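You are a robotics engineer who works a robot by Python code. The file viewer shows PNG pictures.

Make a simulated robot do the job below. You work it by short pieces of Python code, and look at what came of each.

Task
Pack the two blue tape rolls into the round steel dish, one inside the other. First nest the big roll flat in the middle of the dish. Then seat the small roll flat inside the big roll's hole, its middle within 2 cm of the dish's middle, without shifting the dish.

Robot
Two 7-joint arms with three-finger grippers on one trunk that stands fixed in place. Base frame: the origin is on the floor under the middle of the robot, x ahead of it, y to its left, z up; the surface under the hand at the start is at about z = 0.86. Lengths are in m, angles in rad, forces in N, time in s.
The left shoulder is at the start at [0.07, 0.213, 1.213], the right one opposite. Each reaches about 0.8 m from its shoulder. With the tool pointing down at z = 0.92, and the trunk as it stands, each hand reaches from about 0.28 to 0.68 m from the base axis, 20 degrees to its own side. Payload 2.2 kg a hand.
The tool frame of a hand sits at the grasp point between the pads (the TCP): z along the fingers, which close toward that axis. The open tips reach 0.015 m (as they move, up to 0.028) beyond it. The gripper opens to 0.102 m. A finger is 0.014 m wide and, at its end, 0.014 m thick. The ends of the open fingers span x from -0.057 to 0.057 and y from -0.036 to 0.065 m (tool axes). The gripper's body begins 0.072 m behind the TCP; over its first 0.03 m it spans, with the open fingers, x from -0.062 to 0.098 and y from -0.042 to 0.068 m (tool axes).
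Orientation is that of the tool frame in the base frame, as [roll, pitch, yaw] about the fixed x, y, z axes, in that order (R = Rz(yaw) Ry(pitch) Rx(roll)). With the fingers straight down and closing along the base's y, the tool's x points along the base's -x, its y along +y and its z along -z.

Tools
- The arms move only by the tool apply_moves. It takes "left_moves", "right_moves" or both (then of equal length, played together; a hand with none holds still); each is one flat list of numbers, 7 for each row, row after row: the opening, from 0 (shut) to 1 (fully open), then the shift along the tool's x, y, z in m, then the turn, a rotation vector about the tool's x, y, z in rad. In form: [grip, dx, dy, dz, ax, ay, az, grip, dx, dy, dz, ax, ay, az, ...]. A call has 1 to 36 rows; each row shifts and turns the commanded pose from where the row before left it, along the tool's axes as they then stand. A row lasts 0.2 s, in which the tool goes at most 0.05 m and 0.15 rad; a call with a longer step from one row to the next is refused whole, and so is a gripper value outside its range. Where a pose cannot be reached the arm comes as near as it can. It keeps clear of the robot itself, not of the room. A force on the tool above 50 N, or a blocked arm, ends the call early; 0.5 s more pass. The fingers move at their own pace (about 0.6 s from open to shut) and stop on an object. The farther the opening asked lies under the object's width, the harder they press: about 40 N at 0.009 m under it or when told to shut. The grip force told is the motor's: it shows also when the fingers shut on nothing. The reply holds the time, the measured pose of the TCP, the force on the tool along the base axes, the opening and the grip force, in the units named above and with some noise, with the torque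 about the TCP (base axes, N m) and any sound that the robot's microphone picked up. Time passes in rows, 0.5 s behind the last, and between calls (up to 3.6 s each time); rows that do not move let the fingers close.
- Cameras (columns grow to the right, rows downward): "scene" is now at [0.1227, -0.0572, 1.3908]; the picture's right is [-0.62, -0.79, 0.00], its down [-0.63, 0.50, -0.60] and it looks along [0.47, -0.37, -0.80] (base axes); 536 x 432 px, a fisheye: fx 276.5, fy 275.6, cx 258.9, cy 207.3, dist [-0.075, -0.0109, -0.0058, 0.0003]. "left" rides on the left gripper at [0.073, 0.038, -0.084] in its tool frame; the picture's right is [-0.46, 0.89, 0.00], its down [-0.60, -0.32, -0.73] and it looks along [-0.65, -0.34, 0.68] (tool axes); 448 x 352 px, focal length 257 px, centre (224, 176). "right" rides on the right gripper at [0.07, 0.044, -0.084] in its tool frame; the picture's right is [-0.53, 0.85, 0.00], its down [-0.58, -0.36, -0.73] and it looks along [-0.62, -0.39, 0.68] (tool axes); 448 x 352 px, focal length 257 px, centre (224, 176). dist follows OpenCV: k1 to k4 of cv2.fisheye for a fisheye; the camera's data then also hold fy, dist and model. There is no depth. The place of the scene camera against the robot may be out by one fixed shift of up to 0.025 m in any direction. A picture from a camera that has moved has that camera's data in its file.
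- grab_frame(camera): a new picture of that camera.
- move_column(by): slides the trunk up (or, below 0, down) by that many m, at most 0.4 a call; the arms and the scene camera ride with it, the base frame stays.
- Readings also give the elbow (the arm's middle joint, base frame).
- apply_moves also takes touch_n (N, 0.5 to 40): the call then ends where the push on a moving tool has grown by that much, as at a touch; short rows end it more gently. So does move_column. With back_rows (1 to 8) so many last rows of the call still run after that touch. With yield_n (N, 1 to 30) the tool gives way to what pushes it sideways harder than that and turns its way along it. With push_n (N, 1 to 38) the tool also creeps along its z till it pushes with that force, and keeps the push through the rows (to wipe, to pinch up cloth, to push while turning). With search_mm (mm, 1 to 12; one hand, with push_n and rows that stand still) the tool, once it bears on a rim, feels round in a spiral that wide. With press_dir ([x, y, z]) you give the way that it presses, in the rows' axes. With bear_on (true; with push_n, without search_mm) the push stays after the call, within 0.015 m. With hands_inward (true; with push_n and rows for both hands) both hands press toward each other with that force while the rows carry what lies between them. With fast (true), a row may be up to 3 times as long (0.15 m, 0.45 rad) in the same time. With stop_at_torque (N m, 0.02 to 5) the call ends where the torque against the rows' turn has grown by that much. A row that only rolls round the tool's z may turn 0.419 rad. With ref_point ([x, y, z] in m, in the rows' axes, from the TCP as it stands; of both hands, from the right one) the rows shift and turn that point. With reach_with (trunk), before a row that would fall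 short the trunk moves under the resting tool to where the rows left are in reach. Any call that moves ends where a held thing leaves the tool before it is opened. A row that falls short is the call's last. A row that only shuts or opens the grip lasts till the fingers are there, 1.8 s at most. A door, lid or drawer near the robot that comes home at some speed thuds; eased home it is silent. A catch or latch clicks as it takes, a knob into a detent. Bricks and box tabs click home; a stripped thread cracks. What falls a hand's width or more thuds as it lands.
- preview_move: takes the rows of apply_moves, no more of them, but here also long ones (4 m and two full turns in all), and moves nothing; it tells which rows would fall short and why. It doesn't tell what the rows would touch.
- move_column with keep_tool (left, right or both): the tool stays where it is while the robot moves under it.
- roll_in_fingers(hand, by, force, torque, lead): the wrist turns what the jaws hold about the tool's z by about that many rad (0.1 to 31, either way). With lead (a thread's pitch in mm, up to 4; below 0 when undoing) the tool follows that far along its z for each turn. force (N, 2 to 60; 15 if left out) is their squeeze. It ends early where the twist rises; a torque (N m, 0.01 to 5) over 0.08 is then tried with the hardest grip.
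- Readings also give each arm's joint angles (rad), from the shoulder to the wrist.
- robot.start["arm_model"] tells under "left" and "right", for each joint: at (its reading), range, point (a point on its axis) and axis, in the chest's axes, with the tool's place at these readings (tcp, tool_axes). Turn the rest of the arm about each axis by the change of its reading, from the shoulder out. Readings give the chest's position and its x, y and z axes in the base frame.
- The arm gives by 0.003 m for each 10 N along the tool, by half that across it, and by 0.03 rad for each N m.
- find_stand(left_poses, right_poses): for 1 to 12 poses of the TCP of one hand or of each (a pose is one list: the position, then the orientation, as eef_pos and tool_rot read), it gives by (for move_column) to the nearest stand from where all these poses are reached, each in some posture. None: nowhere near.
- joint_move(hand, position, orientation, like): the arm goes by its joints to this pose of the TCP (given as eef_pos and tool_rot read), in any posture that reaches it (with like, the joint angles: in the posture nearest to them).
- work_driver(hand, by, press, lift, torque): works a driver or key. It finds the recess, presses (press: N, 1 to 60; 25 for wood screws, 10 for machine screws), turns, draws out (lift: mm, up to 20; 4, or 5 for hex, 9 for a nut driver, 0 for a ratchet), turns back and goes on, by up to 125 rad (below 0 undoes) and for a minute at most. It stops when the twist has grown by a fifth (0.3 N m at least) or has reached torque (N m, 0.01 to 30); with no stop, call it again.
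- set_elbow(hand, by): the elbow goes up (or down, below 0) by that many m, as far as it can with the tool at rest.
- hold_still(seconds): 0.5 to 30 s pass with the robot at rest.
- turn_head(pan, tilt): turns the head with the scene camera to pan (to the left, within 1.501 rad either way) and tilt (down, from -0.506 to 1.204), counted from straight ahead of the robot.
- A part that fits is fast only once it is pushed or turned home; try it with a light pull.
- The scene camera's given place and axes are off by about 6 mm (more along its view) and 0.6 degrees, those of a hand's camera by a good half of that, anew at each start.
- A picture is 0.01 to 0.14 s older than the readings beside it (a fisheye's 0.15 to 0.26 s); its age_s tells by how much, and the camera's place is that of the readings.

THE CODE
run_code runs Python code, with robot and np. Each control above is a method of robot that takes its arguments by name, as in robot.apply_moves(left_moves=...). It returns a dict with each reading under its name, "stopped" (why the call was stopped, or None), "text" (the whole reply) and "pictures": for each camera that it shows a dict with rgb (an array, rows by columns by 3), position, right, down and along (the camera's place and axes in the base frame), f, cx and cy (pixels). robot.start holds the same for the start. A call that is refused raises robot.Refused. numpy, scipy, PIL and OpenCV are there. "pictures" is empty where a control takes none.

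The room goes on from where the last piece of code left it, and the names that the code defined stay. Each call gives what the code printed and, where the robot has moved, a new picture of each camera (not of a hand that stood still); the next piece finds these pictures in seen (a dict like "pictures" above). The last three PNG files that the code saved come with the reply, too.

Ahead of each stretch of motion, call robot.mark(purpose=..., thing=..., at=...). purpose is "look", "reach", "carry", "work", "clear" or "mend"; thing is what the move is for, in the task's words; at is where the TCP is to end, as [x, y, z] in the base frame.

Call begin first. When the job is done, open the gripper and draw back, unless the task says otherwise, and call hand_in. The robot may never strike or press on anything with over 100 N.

Request:
begin()

```text
The code runs in /workdir/runs/start0.
time: 0.0
left_eef_pos: [0.4766, 0.0271, 1.1813]
left_tool_rot: [3.141, 0.001, 3.14]
left_force: [-0.5, 0.4, 0.0]
left_moment: [0.0, 0.0, -0.02]
left_finger_gap: 0.0999
left_gripper_force: 0.1
left_joint angles: [1.927, 0.265, -1.475, 1.391, -1.258, 1.812, -1.962]
left_elbow: [0.3509, 0.2651, 1.3168]
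right_eef_pos: [0.4083, -0.4009, 1.2236]
right_tool_rot: [3.141, -0.001, 3.142]
right_force: [0.7, -1.4, 0.1]
right_moment: [-0.01, -0.02, 0.0]
right_finger_gap: 0.0997
right_gripper_force: 0.1
right_joint angles: [-0.211, 2.227, 0.386, 1.59, -0.927, 1.658, -2.894]
right_elbow: [0.1349, -0.446, 1.3953]
trunk travel left (down, up): [-0.75, 0.19]
chest position: [-0.0004, 0.0004, 1.2114]
chest axes: [[1.0, -0.0002, 0.0], [0.0002, 1.0, 0.0], [0.0, 0.0, 1.0]]
head pan, tilt: [-0.667, 0.927]
at 0 s; pictures: scene, right, left
```

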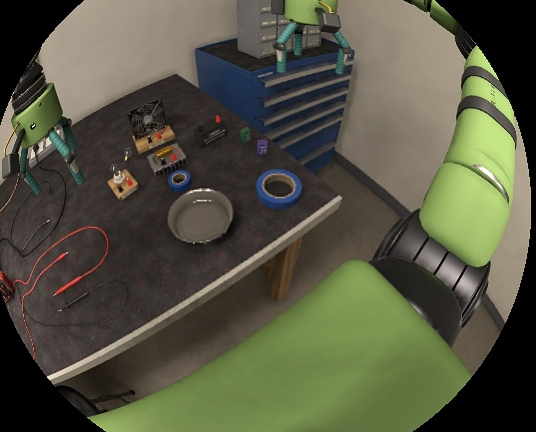

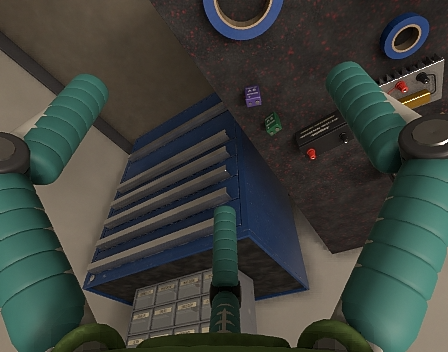

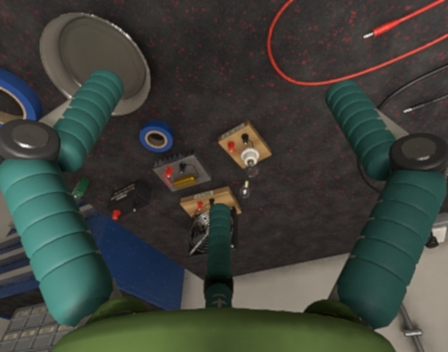

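```python
import cv2, numpy as np
from PIL import Image
S=robot.start
print(S.keys())
for k,p in S['pictures'].items():
    print(k,{a:(b if a!='rgb' else b.shape) for a,b in p.items()})
print(S['arm_model'])
P0={k:p for k,p in S['pictures'].items()}
def crop(p,box,s,name):
    im=Image.fromarray(p['rgb'].astype(np.uint8)).crop(box)
    im=im.resize((im.width*s,im.height*s),Image.BICUBIC); im.save(name)
crop(P0['scene'],(130,120,350,270),5,'a.png')
crop(P0['right'],(0,0,448,352),2,'b.png')
crop(P0['left'],(0,0,448,352),2,'c.png')
```

```text
dict_keys(['stopped', 'text', 'time', 'left_eef_pos', 'left_tool_rot', 'left_force', 'left_moment', 'left_finger_gap', 'left_gripper_force', 'left_joint angles', 'left_elbow', 'right_eef_pos', 'right_tool_rot', 'right_force', 'right_moment', 'right_finger_gap', 'right_gripper_force', 'right_joint angles', 'right_elbow', 'trunk travel left (down, up)', 'chest position', 'chest axes', 'head pan, tilt', 'pictures', 'arm_model'])
scene {'position': array([ 0.1227, -0.0572,  1.3908]), 'right': array([-0.6189, -0.7854,  0.    ]), 'down': array([-0.6283,  0.4951, -0.6001]), 'along': array([ 0.4714, -0.3715, -0.7999]), 'f': 276.5, 'cx': 258.9, 'cy': 207.3, 'fy': 275.6, 'dist': array([-0.075 , -0.0109, -0.0058,  0.0003]), 'model': 'fisheye', 'age_s': 0.223, 'rgb': (432, 536, 3)}
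right {'position': array([ 0.3389, -0.3569,  1.3069]), 'right': array([0.536 , 0.8443, 0.0018]), 'down': array([ 0.5751, -0.3666,  0.7314]), 'along': array([ 0.6181, -0.3909, -0.682 ]), 'f': 257.2, 'cx': 224.0, 'cy': 176.0, 'age_s': 0.029, 'rgb': (352, 448, 3)}
left {'position': array([0.4026, 0.0667, 1.2666]), 'right': array([0.4642, 0.8857, 0.0009]), 'down': array([ 0.6048, -0.3178,  0.7302]), 'along': array([ 0.6471, -0.3384, -0.6832]), 'f': 257.2, 'cx': 224.0, 'cy': 176.0, 'age_s': 0.032, 'rgb': (352, 448, 3)}
{'left': {'at': [1.92737, 0.26616, -1.47411, 1.39068, -1.25786, 1.81218, -1.96123], 'range': [[-1.15192, 2.96706], [-0.40143, 2.56563], [-2.56563, 2.56563], [0.03491, 2.51327], [-2.86234, 2.86234], [-2.00713, 2.00713], [-3.00197, 3.00197]], 'point': [[0.07, 0.1462, 0.0], [0.07, 0.2133, 0.0], [0.1518, 0.2371, 0.0305], [0.3488, 0.265, 0.1068], [0.4062, 0.1974, 0.1367], [0.4763, 0.0275, 0.1819], [0.4763, 0.0274, 0.1269]], 'axis': [[0.0, -1.0, 0.0], [-0.349, 0.0, 0.9371], [-0.9041, -0.263, -0.3367], [0.3711, -0.0931, -0.9239], [-0.3701, 0.8977, -0.2392], [0.9245, 0.3811, -0.0002], [0.0001, 0.0001, 1.0]], 'slides': [False, False, False, False, False, False, False], 'tcp': [0.4762, 0.0274, -0.0316], 'tool_axes': [[-1.0, -0.0006, 0.0001], [-0.0006, 1.0, -0.0001], [-0.0001, -0.0001, -1.0]]}, 'right': {'at': [-0.21031, 2.22617, 0.38659, 1.58912, -0.92642, 1.65806, -2.89358], 'range': [[-1.15192, 2.96706], [-0.40143, 2.56563], [-2.56563, 2.56563], [0.03491, 2.51327], [-2.86234, 2.86234], [-2.00713, 2.00713], [-3.00197, 3.00197]], 'point': [[0.07, -0.1462, 0.0], [0.07, -0.2133, 0.0], [0.0815, -0.285, 0.0539], [0.1362, -0.4458, 0.1826], [0.2264, -0.4467, 0.2076], [0.4092, -0.4005, 0.2242], [0.4093, -0.4004, 0.1692]], 'axis': [[0.0, -1.0, 0.0], [-0.978, 0.0, 0.2088], [0.1273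, -0.7928, 0.596], [-0.2153, 0.5645, 0.7969], [0.9657, 0.2443, 0.0879], [-0.2453, 0.9694, 0.0008], [0.0006, 0.001, -1.0]], 'slides': [False, False, False, False, False, False, False], 'tcp': [0.4094, -0.4003, 0.0107], 'tool_axes': [[-1.0, 0.0003, -0.0006], [0.0003, 1.0, 0.001], [0.0006, 0.001, -1.0]]}}
at 0 s; pictures: a.png, b.png, c.png
```

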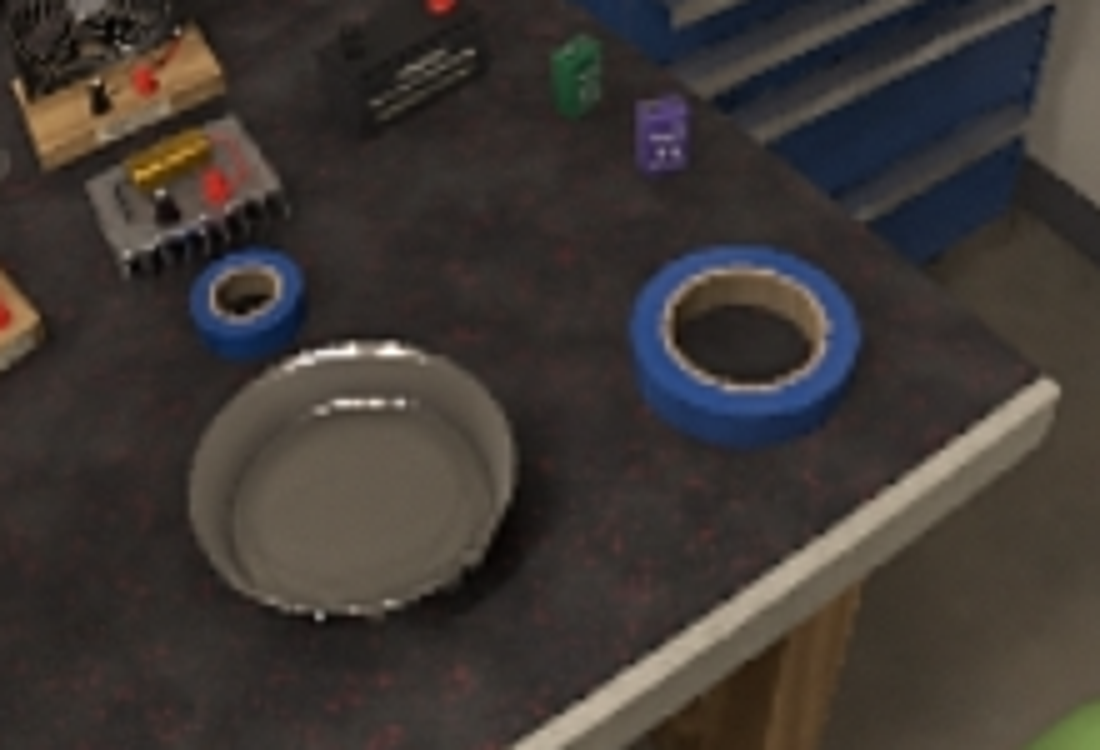

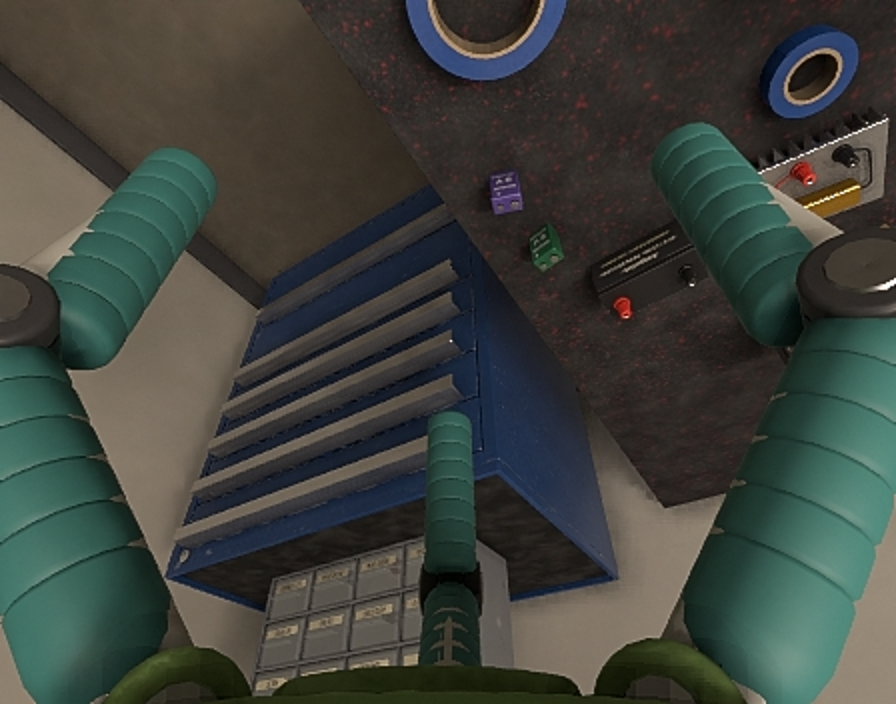

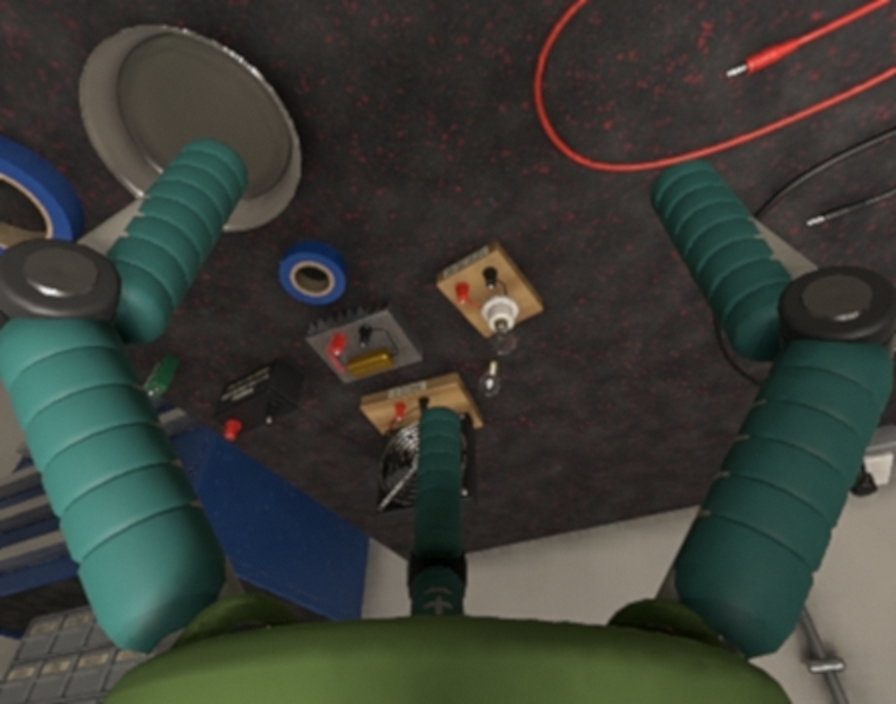

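```python
from scipy.spatial.transform import Rotation as Rot
from scipy.optimize import least_squares
def axes(p): return np.array([p['right'],p['down'],p['along']],float)
def ray(p,uv):
    uv=np.atleast_2d(np.array(uv,float))
    if p.get('model')=='fisheye':
        K=np.array([[p['f'],0,p['cx']],[0,p['fy'],p['cy']],[0,0,1]])
        n=cv2.fisheye.undistortPoints(uv.reshape(-1,1,2),K,np.array(p['dist'],float)).reshape(-1,2)
    else:
        n=(uv-[p['cx'],p['cy']])/p['f']
    d=np.c_[n,np.ones(len(n))]@axes(p)
    return d/np.linalg.norm(d,axis=1,keepdims=True)
def proj(p,X):
    X=np.atleast_2d(np.array(X,float))
    c=(X-p['position'])@axes(p).T
    if p.get('model')=='fisheye':
        K=np.array([[p['f'],0,p['cx']],[0,p['fy'],p['cy']],[0,0,1]])
        return cv2.fisheye.distortPoints((c[:,:2]/c[:,2:]).reshape(-1,1,2),K,np.array(p['dist'],float)).reshape(-1,2)
    return c[:,:2]/c[:,2:]*p['f']+[p['cx'],p['cy']]
def onz(p,uv,z):
    d=ray(p,uv); t=(z-p['position'][2])/d[:,2]
    return p['position']+d*t[:,None]
def tri(obs):
    A=np.zeros((3,3));b=np.zeros(3)
    for p,uv in obs:
        d=ray(p,uv)[0];M=np.eye(3)-np.outer(d,d);A+=M;b+=M@p['position']
    X=np.linalg.solve(A,b)
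    return X,[np.round(proj(p,X)[0]-uv,1) for p,uv in obs]
sc,ri,le=P0['scene'],P0['right'],P0['left']
f=lambda u,v:((u+.5)/5-.5+130,(v+.5)/5-.5+120)
g=lambda u,v:((u+.5)/2-.5,(v+.5)/2-.5)
print('small top',tri([(sc,f(245,292)),(ri,g(813,77)),(le,g(312,278))]))
print('small top hands',tri([(ri,g(813,77)),(le,g(312,278))]))
print('red post',tri([(sc,f(217,183)),(ri,g(806,175)),(le,g(338,342))]))
print('red post hands',tri([(ri,g(806,175)),(le,g(338,342))]))
for z in (0.86,0.88,0.89):
    print(z,'big',onz(sc,[f(632,330),f(860,330),f(745,246),f(745,420),f(665,328),f(830,328),f(747,266),f(747,392)],z).round(3))
    print('dish',onz(sc,[f(189,490),f(518,460),f(355,341),f(345,615)],z).round(3))
crop(sc,(245,155,315,220),14,'a.png')
crop(ri,(190,0,448,110),4,'b.png')
crop(le,(0,0,200,170),5,'c.png')
```

```text
small top (array([ 0.61875306, -0.19141177,  0.88077484]), [array([2.7, 1.6]), array([4.1, 1.5]), array([0.9, 1.1])])
small top hands (array([ 0.61773448, -0.19432514,  0.87535569]), [array([0.2, 0.7]), array([-0.2, -0.5])])
red post (array([ 0.69092823, -0.2114326 ,  0.89649724]), [array([2. , 1.5]), array([2.7, 0.6]), array([0.9, 1.6])])
red post hands (array([ 0.69030163, -0.21367848,  0.89206795]), [array([-0.1, -0.3]), array([0.1, 0.3])])
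0.86 big [[ 0.495 -0.341  0.86 ]
 [ 0.422 -0.434  0.86 ]
 [ 0.505 -0.427  0.86 ]
 [ 0.415 -0.348  0.86 ]
 [ 0.485 -0.355  0.86 ]
 [ 0.433 -0.422  0.86 ]
 [ 0.493 -0.418  0.86 ]
 [ 0.427 -0.361  0.86 ]]
dish [[ 0.549 -0.109  0.86 ]
 [ 0.463 -0.248  0.86 ]
 [ 0.579 -0.224  0.86 ]
 [ 0.441 -0.136  0.86 ]]
0.88 big [[ 0.481 -0.33   0.88 ]
 [ 0.411 -0.42   0.88 ]
 [ 0.491 -0.413  0.88 ]
 [ 0.404 -0.337  0.88 ]
 [ 0.472 -0.344  0.88 ]
 [ 0.421 -0.409  0.88 ]
 [ 0.479 -0.404  0.88 ]
 [ 0.416 -0.349  0.88 ]]
dish [[ 0.533 -0.107  0.88 ]
 [ 0.45  -0.241  0.88 ]
 [ 0.562 -0.218  0.88 ]
 [ 0.429 -0.133  0.88 ]]
0.89 big [[ 0.474 -0.325  0.89 ]
 [ 0.406 -0.413  0.89 ]
 [ 0.484 -0.406  0.89 ]
 [ 0.398 -0.332  0.89 ]
 [ 0.465 -0.338  0.89 ]
 [ 0.416 -0.402  0.89 ]
 [ 0.472 -0.397  0.89 ]
 [ 0.41  -0.343  0.89 ]]
dish [[ 0.525 -0.106  0.89 ]
 [ 0.444 -0.237  0.89 ]
 [ 0.553 -0.215  0.89 ]
 [ 0.423 -0.132  0.89 ]]
at 0 s; pictures: a.png, b.png, c.png
```

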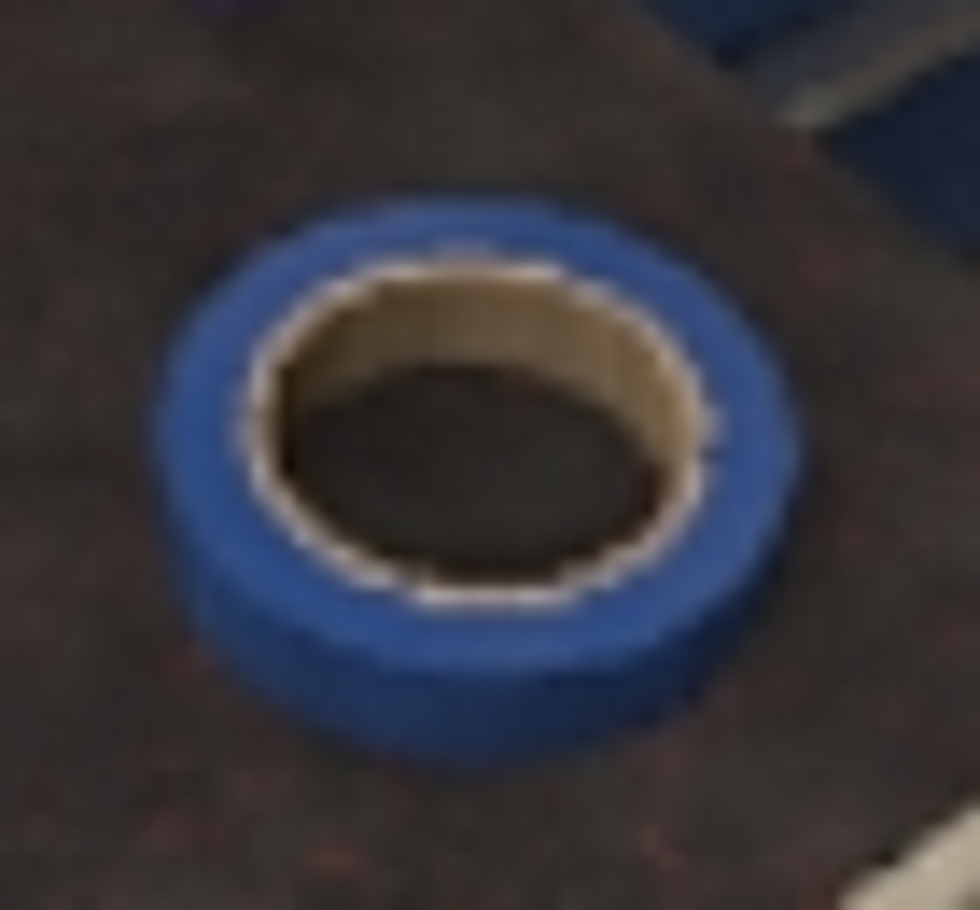

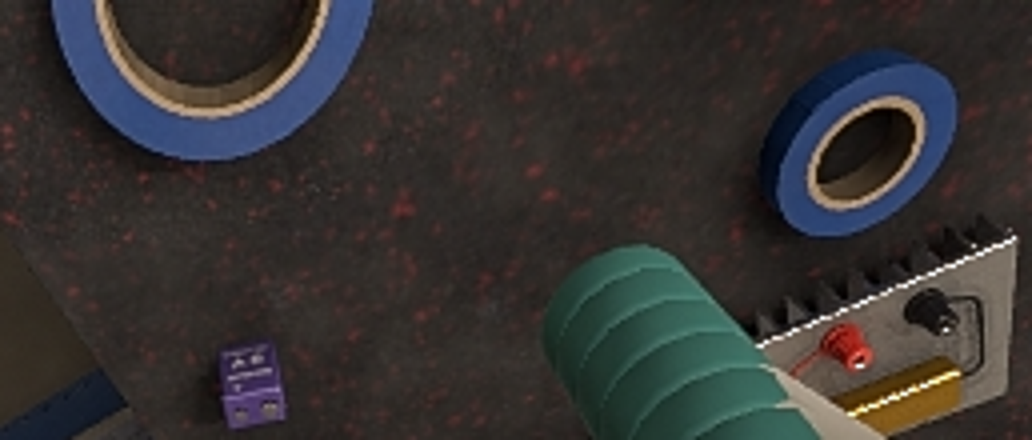

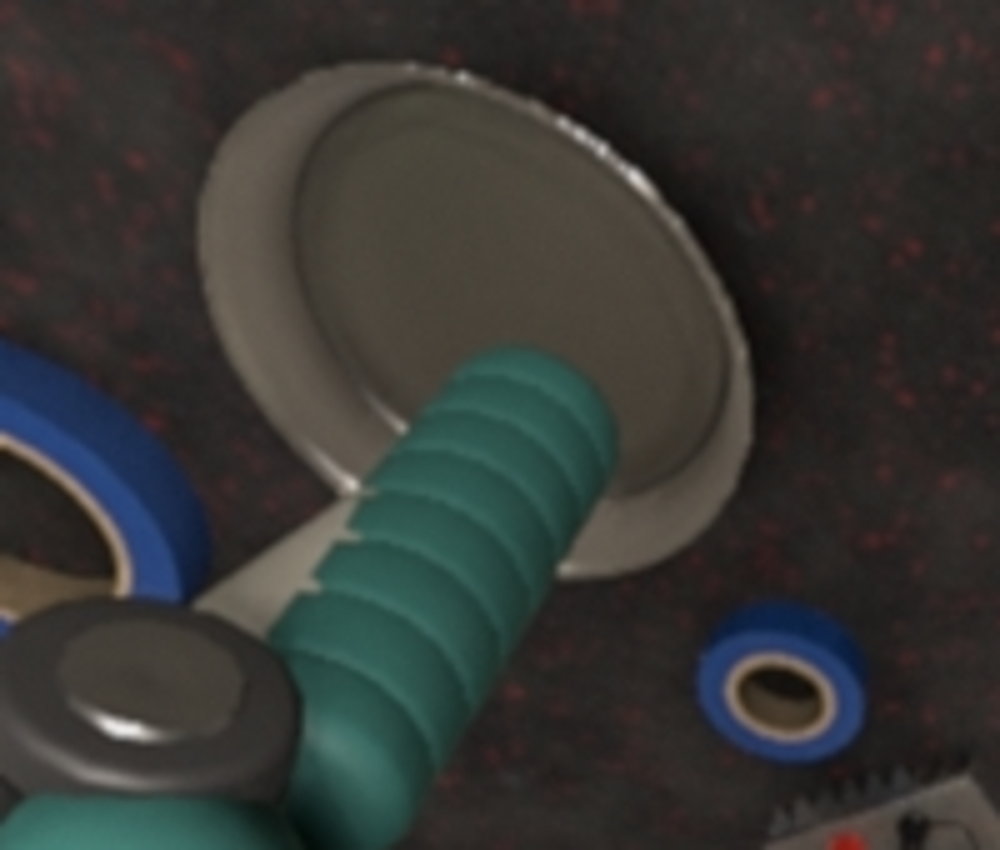

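```python
crop(sc,(160,160,240,250),11,'a.png')
crop(ri,(370,5,440,70),14,'b.png')
crop(ri,(195,0,295,50),10,'c.png')
```

```text
at 0 s; pictures: a.png, b.png, c.png
```

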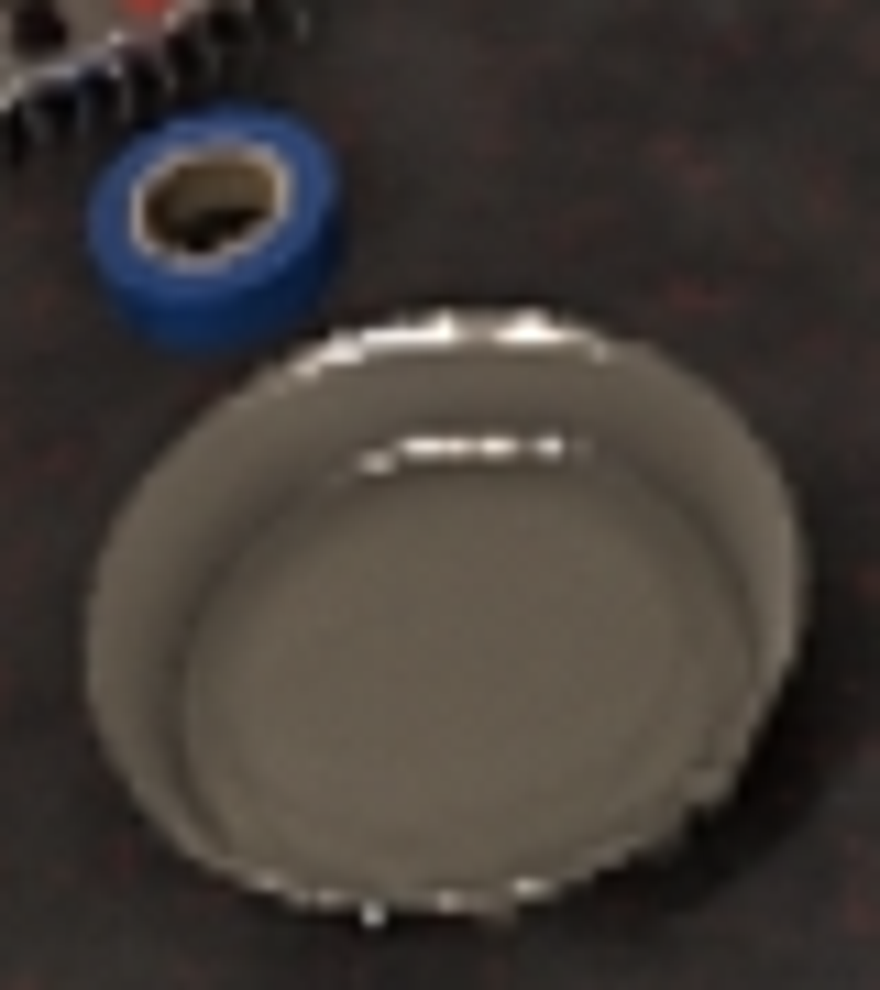

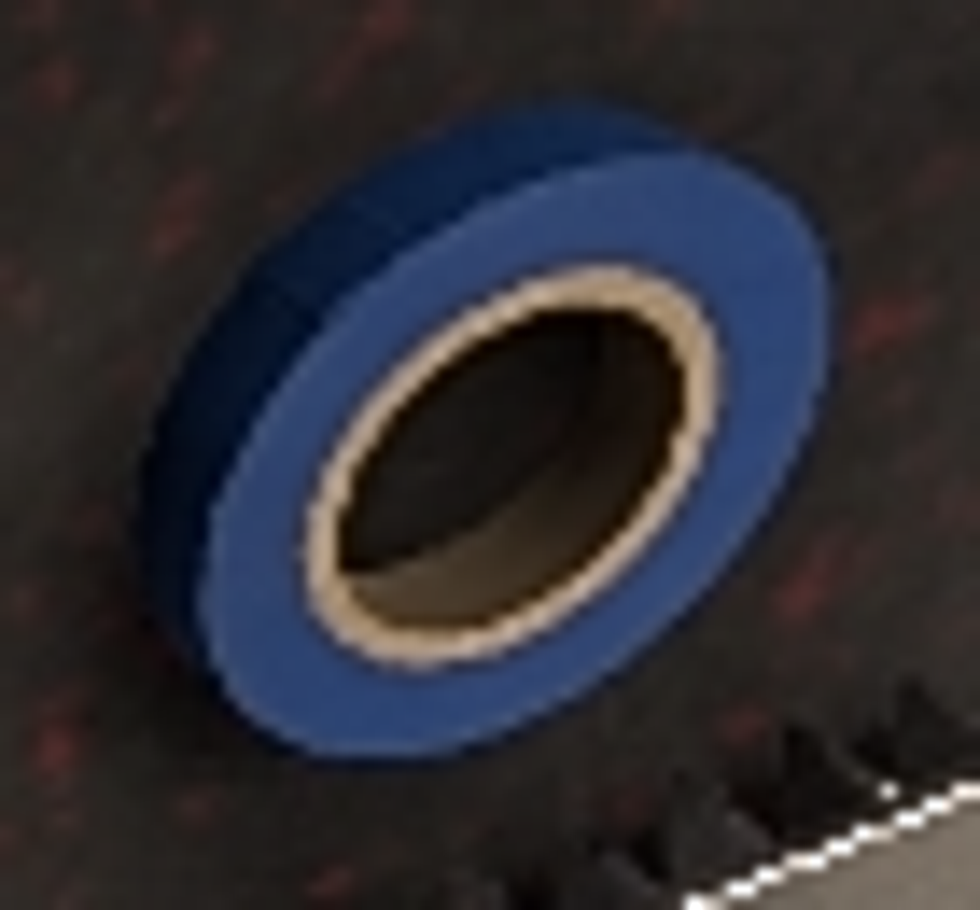

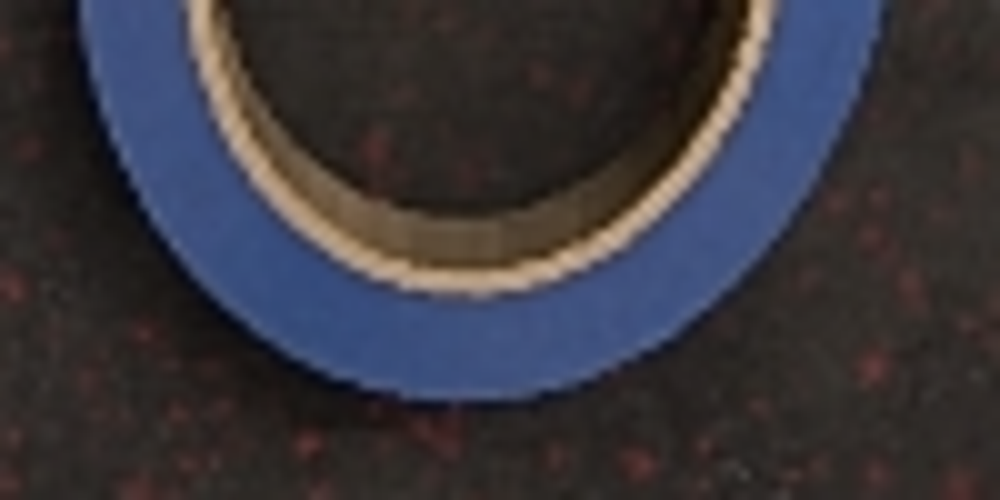

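```python
def un(pts,x0,y0,s): return (np.array(pts,float)+.5)/s-.5+[x0,y0]
OBS=[ # cam, circle, pts
('scene','bto',un([(155,430),(190,325),(290,238),(450,198),(620,228),(740,310),(800,440),(750,565),(640,650),(490,675),(320,635),(200,540)],245,155,14)),
('scene','btc',un([(258,425),(295,325),(380,275),(470,262),(570,278),(660,335),(703,430),(670,520),(590,578),(490,598),(370,575),(290,510)],245,155,14)),
('scene','bbo',un([(230,660),(340,735),(470,768),(600,745),(700,690)],245,155,14)),
('scene','bbi',un([(320,405),(390,372),(470,363),(560,382),(630,430)],245,155,14)),
('right','bto',un([(80,10),(100,120),(160,240),(260,340),(370,390),(470,402),(580,385),(700,320),(800,210),(860,100),(885,10)],195,0,10)),
('right','btc',un([(198,10),(215,90),(270,185),(360,255),(465,283),(570,260),(660,200),(730,105),(765,10)],195,0,10)),
('right','bti',un([(213,10),(232,88),(283,173),(368,243),(465,268),(562,247),(650,188),(716,98),(750,10)],195,0,10)),
('right','bbi',un([(270,120),(350,190),(460,220),(560,195),(640,140)],195,0,10)),
('right','sto',un([(205,590),(230,470),(320,330),(450,215),(570,163),(680,152),(780,195),(830,290),(815,420),(740,560),(620,680),(490,745),(370,760),(260,720)],370,5,14)),
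('right','stc',un([(320,560),(350,460),(420,365),(510,305),(600,283),(675,310),(703,385),(675,480),(600,578),(510,632),(420,648),(350,622)],370,5,14)),
('right','sbo',un([(140,500),(175,375),(270,250),(400,155),(540,100)],370,5,14)),
('scene','sto',un([(88,225),(115,160),(180,115),(250,103),(315,125),(338,175),(305,250),(235,293),(170,303),(110,280)],160,160,11)),
('scene','stc',un([(135,215),(160,165),(225,145),(275,160),(287,190),(260,238),(200,265),(150,250)],160,160,11)),
('scene','sbo',un([(135,330),(200,350),(270,332),(325,285)],160,160,11)),
('left','stc',un([(730,690),(745,665),(775,657),(815,672),(832,700),(820,727),(785,737),(745,722)],0,0,5)),
('left','sto',un([(698,680),(720,732),(790,760),(845,742),(866,705)],0,0,5)),
('left','sbo',un([(730,615),(775,602),(825,615)],0,0,5)),
('scene','dr',un([(85,640),(110,535),(190,435),(300,358),(400,320),(500,312),(620,338),(730,405),(790,490),(808,580),(785,690),(720,800),(620,868),(510,908),(400,912),(270,893),(170,835),(105,740)],160,160,11)),
('scene','db',un([(185,700),(205,600),(280,510),(380,458),(480,443),(580,455),(680,520),(740,610),(200,810)],160,160,11)),
('left','dr',un([(198,230),(215,150),(270,92),(340,66),(420,64),(520,98),(620,165),(700,260),(745,350),(753,430),(730,505),(670,560),(590,578),(330,480),(260,400),(215,310)],0,0,5)),
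('left','db',un([(295,230),(310,155),(350,108),(410,85),(310,310),(370,400),(630,497),(690,465),(725,395)],0,0,5)),
]
names=['zt','bx','by','bRo','bRc','bRi','bh','sx','sy','sRo','sRc','sh','dx','dy','dR','dh','dRb']
x0=np.array([.86,.45,-.38,.055,.04,.038,.024,.618,-.194,.03,.017,.019,.49,-.18,.078,.03,.062])
def circ(q,c):
    zt=q['zt']
    return {'bto':(q['bx'],q['by'],zt+q['bh'],q['bRo']),'btc':(q['bx'],q['by'],zt+q['bh'],q['bRc']),'bti':(q['bx'],q['by'],zt+q['bh'],q['bRi']),
    'bbo':(q['bx'],q['by'],zt,q['bRo']),'bbi':(q['bx'],q['by'],zt,q['bRi']),
    'sto':(q['sx'],q['sy'],zt+q['sh'],q['sRo']),'stc':(q['sx'],q['sy'],zt+q['sh'],q['sRc']),'sbo':(q['sx'],q['sy'],zt,q['sRo']),
    'dr':(q['dx'],q['dy'],zt+q['dh'],q['dR']),'db':(q['dx'],q['dy'],zt+.003,q['dRb'])}[c]
def adj(p,e):
    p=dict(p); R=Rot.from_rotvec(e[3:]).as_matrix()
    p['position']=p['position']+e[:3]
    for k in('right','down','along'): p[k]=R@p[k]
    return p
cams=['scene','right','left']
sig=np.array([.012]*3+[.008]*3+([.002]*3+[.005]*3)*2)
def res(x):
    q=dict(zip(names,x)); e=x[len(names):]
    C={k:adj(P0[k],e[6*i:6*i+6]) for i,k in enumerate(cams)}
    r=[]
    for k,c,pts in OBS:
        cx,cy,z,R=circ(q,c); X=onz(C[k],pts,z)
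        r+=list((np.hypot(X[:,0]-cx,X[:,1]-cy)-R)/.001)
    return np.r_[r,e/sig,(q['zt']-.86)/.005]
s=least_squares(res,np.r_[x0,np.zeros(18)],x_scale=.01)
cov=np.linalg.inv(s.jac.T@s.jac); sd=np.sqrt(np.diag(cov))
for n,v,d in zip(names,s.x,sd): print(n,round(v,4),round(d,4))
print(s.x[len(names):].reshape(3,6).round(4),np.sqrt(np.mean(s.fun**2)))
Q=dict(zip(names,s.x))
```

```text
zt 0.8645 0.0034
bx 0.4287 0.0021
by -0.3803 0.0026
bRo 0.0558 0.0005
bRc 0.0392 0.0004
bRi 0.0372 0.0004
bh 0.0249 0.0007
sx 0.6133 0.0029
sy -0.1943 0.0021
sRo 0.0317 0.0003
sRc 0.0191 0.0002
sh 0.0165 0.0005
dx 0.4656 0.0022
dy -0.1785 0.002
dR 0.0759 0.0006
dh 0.0322 0.0008
dRb 0.0634 0.0005
[[-0.0163 -0.0091  0.0044 -0.004   0.0064  0.0115]
 [ 0.0005  0.0006  0.0001  0.0031  0.0002  0.0017]
 [-0.     -0.0004 -0.001  -0.0029  0.002  -0.0073]] 0.6971708232044519
at 0 s; pictures: none, as the robot has not moved
```

```python
last=S
def pose(r=None,h='right'):
    r=r or last
    return np.array(r[h+'_eef_pos'],float),Rot.from_euler('xyz',r[h+'_tool_rot'])
DOWN=Rot.from_euler('xyz',[np.pi,0,np.pi])
def rows_from(pts,rots,grips,p0,R0):
    rows=[];p=p0;R=R0
    for q,Rq,g in zip(pts,rots,grips):
        rows+=[float(g)]+list(R.inv().apply(q-p))+list((R.inv()*Rq).as_rotvec()); p=q;R=Rq
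    return [float(v) for v in rows]
def show(r):
    global last
    last=r
    print({k:r[k] for k in r if k in('stopped','time') or (k.startswith('right_'))})
p0,R0=pose()
way=[np.array(w) for w in [(0.429,-0.38,0.95),(0.429,-0.38,0.897),(0.429,-0.38,0.96),(0.466,-0.179,0.96),(0.466,-0.179,0.90),(0.466,-0.179,0.96),(0.613,-0.194,0.95),(0.613,-0.194,0.895),(0.613,-0.194,0.96),(0.466,-0.179,0.96)]]
print(robot.preview_move(right_moves=rows_from(way,[DOWN]*len(way),[.3]*len(way),p0,R0))['text'])
# finger model overlay
im=cv2.resize(ri['rgb'].astype(np.uint8),None,fx=3,fy=3,interpolation=cv2.INTER_CUBIC)
for a in (90,210,330):
    c=0.058*np.array([np.cos(np.radians(a)),np.sin(np.radians(a))])
    for z in (0.008,-0.002,-0.012,-0.022):
        t=np.linspace(0,2*np.pi,30)
        X=p0+R0.apply(np.c_[c[0]+.007*np.cos(t),c[1]+.007*np.sin(t),np.full(30,z)])
        cv2.polylines(im,[((proj(ri,X)+.5)*3).astype(np.int32)],True,(255,255,0),1)
    u=(proj(ri,p0+R0.apply([c[0],c[1],.015]))[0]+.5)*3; cv2.circle(im,tuple(u.astype(int).tolist()),3,(255,0,0),-1)
Image.fromarray(im).save('a.png')
```

```text
right hand would fall short: row 5, 7, 8, 9, 10 (row 5: joint 1, 2 at its end (1 is at the shoulder); short by 0.03 m and 0.0 rad; another posture of the arm reaches the last pose; with reach_with the robot looks for a place from which the rows are in reach)
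at 0 s; pictures: scene, a.png
```

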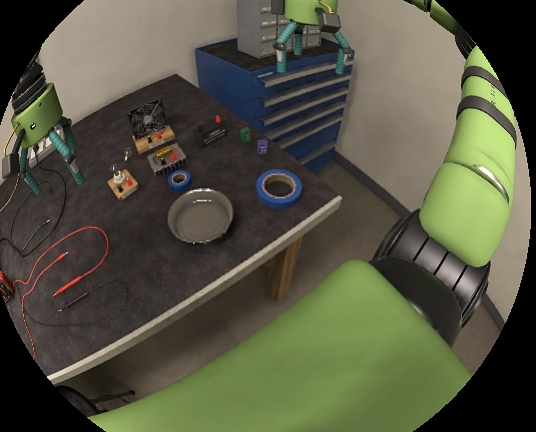

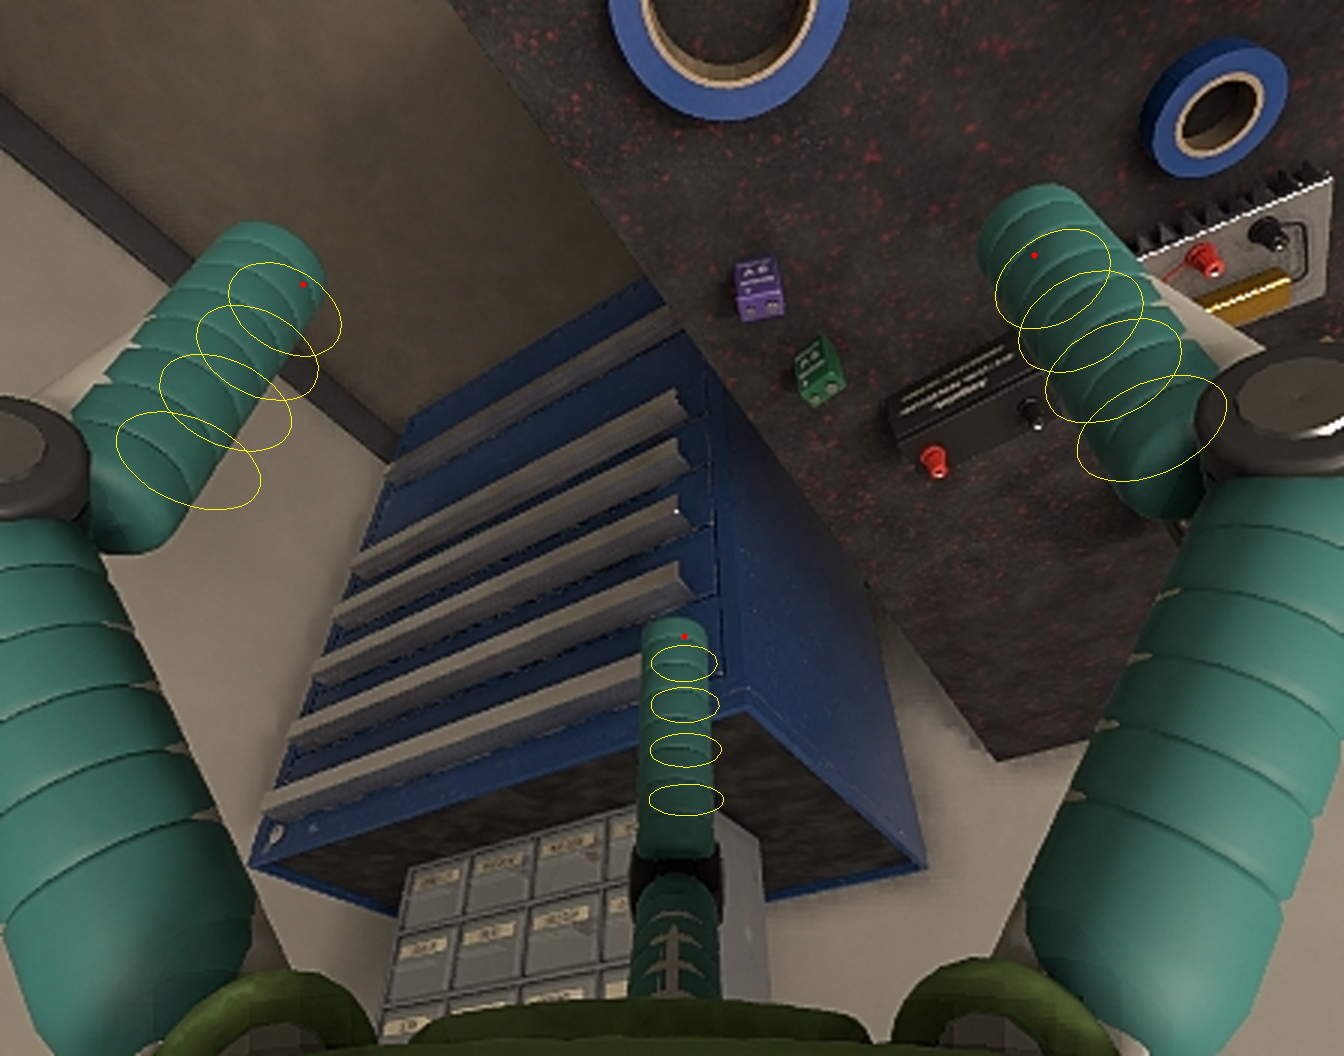

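```python
AM=S['arm_model']['right']; chest=np.array(S['chest position'])
at=np.array(AM['at']);rng=np.array(AM['range']);PT=np.array(AM['point']);AX=np.array(AM['axis']);AX/=np.linalg.norm(AX,axis=1,keepdims=True)
def fk(q,dz=0):
    R=np.eye(3);t=np.zeros(3);pts=[]
    for i in range(7):
        pts.append(R@PT[i]+t)
        Ri=Rot.from_rotvec(AX[i]*(q[i]-at[i])).as_matrix()
        t=t+R@(PT[i]-Ri@PT[i]);R=R@Ri
    c=chest+[0,0,dz]
    return R@np.array(AM['tcp'])+t+c,Rot.from_matrix(R@np.array(AM['tool_axes']).T),np.array(pts)+c
def ik(p,R,q0,dz=0,w=1e-3):
    def r(q):
        a,b,_=fk(q,dz); return np.r_[(a-p)*5,(R.inv()*b).as_rotvec(),w*(q-q0)]
    s=least_squares(r,np.clip(q0,rng[:,0]+.03,rng[:,1]-.03),bounds=(rng[:,0]+.02,rng[:,1]-.02))
    return s.x,np.linalg.norm(s.fun[:6])
print(fk(at)[0],fk(at)[1].as_euler('xyz'))
rs=np.random.RandomState(0)
for name,p in (('big',(0.429,-0.38,0.97)),('dish',(0.466,-0.179,0.90)),('small',(0.613,-0.194,0.895))):
    print(name);sol=[]
    for k in range(40):
        q,e=ik(np.array(p),DOWN,rs.uniform(rng[:,0],rng[:,1]))
        if e<2e-3: sol.append(q)
    for q in sorted(sol,key=lambda q:q[1]): print(q.round(2),fk(q)[2][3].round(2))
```

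```text
[ 0.409  -0.3999  1.2221] [3.14059256e+00 5.99849601e-04 3.14129235e+00]
big
[ 1.17 -0.38  1.19  1.84 -1.26 -1.88 -1.34] [ 0.34 -0.13  1.11]
[ 1.89 -0.35  2.05  1.84 -1.79 -1.15 -1.37] [ 0.35 -0.13  1.29]
[ 1.9  -0.35  2.06  1.84  1.35  1.15  1.77] [ 0.35 -0.13  1.29]
[ 1.08 -0.34  1.07  1.84  1.97  1.97  1.84] [ 0.33 -0.14  1.09]
[ 1.06 -0.33  1.06  1.84  1.98  1.99  1.85] [ 0.33 -0.14  1.08]
[ 1.06 -0.33  1.06  1.84 -1.16 -1.99 -1.29] [ 0.33 -0.14  1.08]
[ 2.2  -0.11  2.44  1.84  0.95  0.78  1.97] [ 0.33 -0.2   1.37]
[ 2.24 -0.05  2.51  1.84  0.84  0.71  2.04] [ 0.32 -0.21  1.38]
[ 2.27 -0.02  2.55  1.84  0.77  0.68  2.09] [ 0.32 -0.22  1.39]
[ 2.27 -0.02  2.55  1.84  0.77  0.68  2.09] [ 0.32 -0.22  1.39]
[ 2.27 -0.02  2.55  1.84  0.77  0.68  2.09] [ 0.32 -0.22  1.39]
[ 0.55  1.   -0.3   1.84  1.16 -1.99  0.42] [ 0.18 -0.46  1.08]
[ 0.55  1.   -0.3   1.84  1.16 -1.99  0.42] [ 0.18 -0.46  1.08]
[ 0.55  1.   -0.3   1.84  1.16 -1.99  0.42] [ 0.18 -0.46  1.08]
[ 0.55  1.   -0.29  1.84 -1.98  1.99 -2.72] [ 0.18 -0.46  1.08]
[ 0.56  1.01 -0.31  1.84  1.17 -1.98  0.43] [ 0.18 -0.46  1.08]
[ 0.59  1.06 -0.39  1.84 -1.92  1.92 -2.69] [ 0.18 -0.47  1.1 ]
[ 0.98  1.26 -0.95  1.84  1.42 -1.67  0.52] [ 0.17 -0.49  1.16]
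[ 1.13  1.29 -1.14  1.84  1.46 -1.61  0.53] [ 0.17 -0.5   1.18]
[ 1.27  1.3  -1.3   1.84 -1.65  1.57 -2.61] [ 0.17 -0.5   1.19]
[ 1.68  1.3  -1.8   1.84 -1.57  1.45 -2.61] [ 0.18 -0.5   1.22]
[ 1.36  1.31 -1.41  1.84 -1.64  1.54 -2.61] [ 0.17 -0.5   1.19]
[-1.13  1.88  0.95  1.84  1.64 -1.34  0.53] [ 0.18 -0.49  1.24]
[-0.95  1.94  0.7   1.84  1.71 -1.25  0.52] [ 0.18 -0.49  1.27]
[-0.68  2.19  0.23  1.84  1.96 -0.96  0.43] [ 0.21 -0.45  1.33]
[-0.65  2.55 -0.09  1.84  2.45 -0.65  0.12] [ 0.24 -0.38  1.39]
[-0.65  2.55 -0.09  1.84  2.45 -0.65  0.12] [ 0.24 -0.38  1.39]
[-0.65  2.55 -0.09  1.84  2.45 -0.65  0.12] [ 0.24 -0.38  1.39]
dish
[ 2.    0.46 -2.55  1.78 -1.24  0.78 -2.16] [ 0.33 -0.33  1.31]
[ 0.7   0.51 -0.67  1.78  0.86 -1.99  0.77] [ 0.26 -0.34  1.02]
[ 0.7   0.51 -0.67  1.78  0.86 -1.99  0.77] [ 0.26 -0.34  1.02]
[ 0.7   0.51 -0.67  1.78  0.86 -1.99  0.77] [ 0.26 -0.34  1.02]
[ 0.7   0.51 -0.67  1.78  0.86 -1.99  0.77] [ 0.26 -0.34  1.02]
[ 0.7   0.51 -0.67  1.78  0.86 -1.99  0.77] [ 0.26 -0.34  1.02]
[ 0.7   0.51 -0.67  1.78 -2.28  1.99 -2.38] [ 0.26 -0.35  1.02]
[ 0.81  0.61 -0.85  1.78  1.   -1.87  0.86] [ 0.27 -0.37  1.05]
[ 0.86  0.64 -0.92  1.78 -2.09  1.83 -2.26] [ 0.27 -0.37  1.06]
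[ 0.91  0.67 -1.    1.78  1.09 -1.78  0.91] [ 0.28 -0.38  1.07]
[ 1.04  0.72 -1.18  1.78  1.19 -1.67  0.96] [ 0.29 -0.39  1.1 ]
[ 1.45  0.76 -1.73  1.78 -1.71  1.35 -2.09] [ 0.31 -0.4   1.18]
[ 1.41  0.76 -1.68  1.78 -1.73  1.38 -2.1 ] [ 0.3  -0.4   1.17]
[ 1.32  0.76 -1.55  1.78  1.36 -1.45  1.03] [ 0.3  -0.4   1.15]
[ 1.32  0.76 -1.56  1.78  1.36 -1.45  1.03] [ 0.3  -0.4   1.15]
small
[ 1.59 -0.38  2.13  0.84  1.17  1.19  2.77] [ 0.36 -0.12  1.2 ]
[ 1.16 -0.37  0.98  0.84 -1.01 -1.61 -0.34] [ 0.34 -0.13  1.11]
[ 1.12 -0.35  0.85  0.84  2.25  1.66  2.84] [ 0.34 -0.13  1.1 ]
[ 1.68 -0.31  2.41  0.84  0.89  1.09  2.84] [ 0.36 -0.14  1.22]
[ 1.71 -0.27  2.55  0.84  0.75  1.05  2.88] [ 0.36 -0.15  1.23]
[ 1.71 -0.27  2.55  0.84  0.75  1.05  2.88] [ 0.36 -0.15  1.23]
[ 1.05 -0.26  0.56  0.84  2.53  1.74  2.93] [ 0.34 -0.15  1.08]
[ 1.03 -0.23  0.49  0.84 -0.55 -1.76 -0.19] [ 0.34 -0.16  1.08]
[ 1.   -0.17  0.32  0.84 -0.37 -1.79 -0.12] [ 0.34 -0.17  1.07]
[ 1.    0.06 -0.24  0.84  0.25 -1.81  0.14] [ 0.34 -0.23  1.07]
[ 1.03  0.15 -0.47  0.84  0.48 -1.77  0.23] [ 0.34 -0.25  1.08]
[ 1.03  0.15 -0.47  0.84  0.49 -1.77  0.24] [ 0.34 -0.25  1.08]
[ 1.71  0.2  -2.55  0.84 -0.73  1.04 -2.81] [ 0.37 -0.26  1.23]
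[ 1.67  0.25 -2.37  0.84 -0.92  1.1  -2.76] [ 0.37 -0.27  1.22]
[ 1.65  0.26 -2.32  0.84 -0.97  1.11 -2.74] [ 0.37 -0.27  1.22]
[ 1.63  0.29 -2.24  0.84  2.08 -1.15  0.42] [ 0.37 -0.28  1.21]
[ 1.15  0.3  -0.95  0.84  0.95 -1.63  0.39] [ 0.35 -0.28  1.11]
[ 1.6   0.31 -2.14  0.84 -1.15  1.18 -2.7 ] [ 0.36 -0.28  1.2 ]
[ 1.6   0.31 -2.14  0.84  1.99 -1.18  0.44] [ 0.36 -0.28  1.2 ]
[ 1.2   0.32 -1.08  0.84  1.06 -1.59  0.42] [ 0.35 -0.28  1.12]
[ 1.23  0.34 -1.16  0.84  1.14 -1.56  0.44] [ 0.35 -0.29  1.12]
[ 1.46  0.36 -1.76  0.84  1.65 -1.33  0.48] [ 0.36 -0.29  1.17]
[ 1.35  0.36 -1.47  0.84  1.4  -1.44  0.47] [ 0.35 -0.29  1.15]
[ 1.37  0.37 -1.55  0.84 -1.68  1.41 -2.67] [ 0.36 -0.29  1.16]
[ 1.37  0.37 -1.55  0.84 -1.68  1.41 -2.67] [ 0.36 -0.29  1.16]
at 0 s; pictures: none, as the robot has not moved
```

```python
for zt in (0.97,1.0):
  tgt=np.array([0.429,-0.38,zt])
  for j1 in (0.8,1.0,1.2,1.4):
    def r(q):
        a,b,_=fk(q); return np.r_[(a-tgt)*5,(DOWN.inv()*b).as_rotvec(),q[0]-j1]
    q=least_squares(r,np.array([j1,1.25,-1.2,1.84,-1.7,1.6,-2.6])).x
    path=[fk(at+(q-at)*t) for t in np.linspace(0,1,9)]
    pp=np.array([a for a,_,_ in path]); d=(tgt-pp[0])/np.linalg.norm(tgt-pp[0])
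    dev=np.linalg.norm(np.cross(pp-pp[0],d),axis=1).max()
    print(zt,q.round(2),'dev',dev.round(3),'tilt',max((DOWN.inv()*b).magnitude() for _,b,_ in path).round(2),'elbow',path[-1][2][3].round(2))
    if j1==1.0: print(pp.round(3))
```

```text
Traceback (most recent call last):
  File "code7", line 11, in <module>
    print(zt,q.round(2),'dev',dev.round(3),'tilt',max((DOWN.inv()*b).magnitude() for _,b,_ in path).round(2),'elbow',path[-1][2][3].round(2))
                                                  ^^^^^^^^^^^^^^^^^^^^^^^^^^^^^^^^^^^^^^^^^^^^^^^^^^^^^^^
AttributeError: 'float' object has no attribute 'round'
at 0 s; pictures: none, as the robot has not moved
```

```python
QS={}
for zt in (0.97,1.0):
  tgt=np.array([0.429,-0.38,zt])
  for j1 in (0.8,1.0,1.2,1.4):
    def r(q):
        a,b,_=fk(q); return np.r_[(a-tgt)*5,(DOWN.inv()*b).as_rotvec(),q[0]-j1]
    q=least_squares(r,np.array([j1,1.25,-1.2,1.84,-1.7,1.6,-2.6])).x; QS[zt,j1]=q
    path=[fk(at+(q-at)*t) for t in np.linspace(0,1,9)]
    pp=np.array([a for a,_,_ in path]); d=(tgt-pp[0])/np.linalg.norm(tgt-pp[0])
    dev=np.linalg.norm(np.cross(pp-pp[0],d),axis=1).max()
    print(zt,q.round(2),'dev',dev.round(3),'tilt',round(max((DOWN.inv()*b).magnitude() for _,b,_ in path),2),'elbow',path[-1][2][3].round(2))
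    if j1==1.0: print(pp.round(3))
```

```text
0.97 [ 0.8   1.21 -0.71  1.84 -1.78  1.75 -2.64] dev 0.124 tilt 0.26 elbow [ 0.17 -0.49  1.14]
0.97 [ 1.    1.26 -0.98  1.84 -1.72  1.66 -2.62] dev 0.128 tilt 0.3 elbow [ 0.17 -0.49  1.16]
[[ 0.409 -0.4    1.222]
 [ 0.386 -0.451  1.198]
 [ 0.366 -0.484  1.163]
 [ 0.355 -0.5    1.121]
 [ 0.354 -0.499  1.077]
 [ 0.362 -0.483  1.037]
 [ 0.38  -0.455  1.004]
 [ 0.403 -0.42   0.982]
 [ 0.429 -0.38   0.97 ]]
0.97 [ 1.2   1.29 -1.22  1.84 -1.67  1.59 -2.61] dev 0.132 tilt 0.33 elbow [ 0.17 -0.5   1.18]
0.97 [ 1.4   1.31 -1.46  1.84 -1.63  1.53 -2.61] dev 0.136 tilt 0.37 elbow [ 0.17 -0.5   1.2 ]
1.0 [ 0.8   1.17 -0.6   1.85 -1.78  1.87 -2.64] dev 0.121 tilt 0.24 elbow [ 0.18 -0.48  1.14]
1.0 [ 1.    1.25 -0.87  1.85 -1.7   1.76 -2.62] dev 0.125 tilt 0.28 elbow [ 0.18 -0.49  1.16]
[[ 0.409 -0.4    1.222]
 [ 0.385 -0.448  1.201]
 [ 0.365 -0.48   1.169]
 [ 0.353 -0.495  1.13 ]
 [ 0.352 -0.493  1.091]
 [ 0.361 -0.479  1.055]
 [ 0.379 -0.453  1.026]
 [ 0.402 -0.419  1.008]
 [ 0.429 -0.38   1.   ]]
1.0 [ 1.2   1.29 -1.12  1.85 -1.64  1.69 -2.61] dev 0.129 tilt 0.32 elbow [ 0.18 -0.5   1.18]
1.0 [ 1.4   1.31 -1.36  1.85 -1.6   1.63 -2.61] dev 0.133 tilt 0.35 elbow [ 0.17 -0.5   1.2 ]
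at 0 s; pictures: none, as the robot has not moved
```

```python
robot.mark(purpose="reach",thing="big blue tape roll",at=[0.429,-0.38,0.975])
r=robot.joint_move(hand='right',position=[0.429,-0.38,0.975],orientation=[np.pi,0,np.pi],like=[float(v) for v in QS[0.97,1.0]])
show(r)
```

```text
{'stopped': None, 'time': 2.9, 'right_eef_pos': [0.4293, -0.379, 0.9747], 'right_tool_rot': [-3.14, -0.001, 3.139], 'right_force': [-0.2, -0.3, 0.4], 'right_moment': [-0.01, -0.04, 0.02], 'right_finger_gap': 0.1004, 'right_gripper_force': 0.0, 'right_joint angles': [0.967, 1.257, -0.922, 1.847, -1.724, 1.684, -2.618], 'right_elbow': [0.1781, -0.4937, 1.163]}
at 3 s; pictures: scene, right
```

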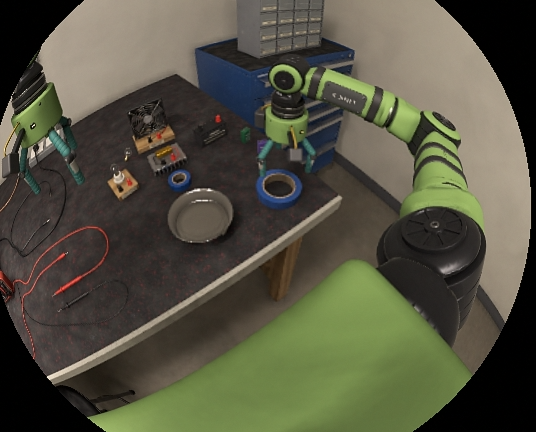

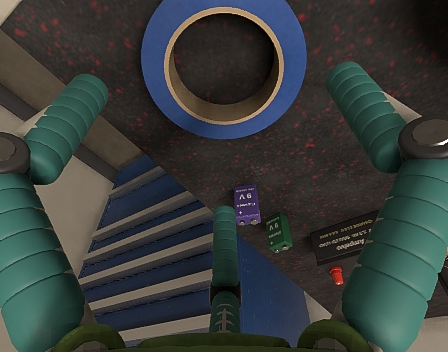

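```python
P1=dict(seen); r1=r
crop(P1['right'],(130,0,320,150),5,'a.png')
crop(P1['right'],(10,60,130,200),7,'b.png')
crop(P1['right'],(310,50,430,190),7,'c.png')
print({k:v for k,v in P1['right'].items() if k!='rgb'})
print({k:v for k,v in P1['scene'].items() if k!='rgb'})
```

```text
{'position': array([ 0.3592, -0.3354,  1.0584]), 'right': array([ 0.5356,  0.8445, -0.0018]), 'down': array([ 0.5765, -0.364 ,  0.7315]), 'along': array([ 0.6171, -0.3929, -0.6818]), 'f': 257.2, 'cx': 224.0, 'cy': 176.0, 'age_s': 0.047}
{'position': array([ 0.1231, -0.0571,  1.3903]), 'right': array([-6.187e-01, -7.856e-01,  2.000e-04]), 'down': array([-0.6286,  0.4949, -0.6   ]), 'along': array([ 0.4712, -0.3714, -0.8   ]), 'f': 276.5, 'cx': 258.9, 'cy': 207.3, 'fy': 275.6, 'dist': array([-0.075 , -0.0109, -0.0058,  0.0003]), 'model': 'fisheye', 'age_s': 0.208}
at 3 s; pictures: a.png, b.png, c.png
```

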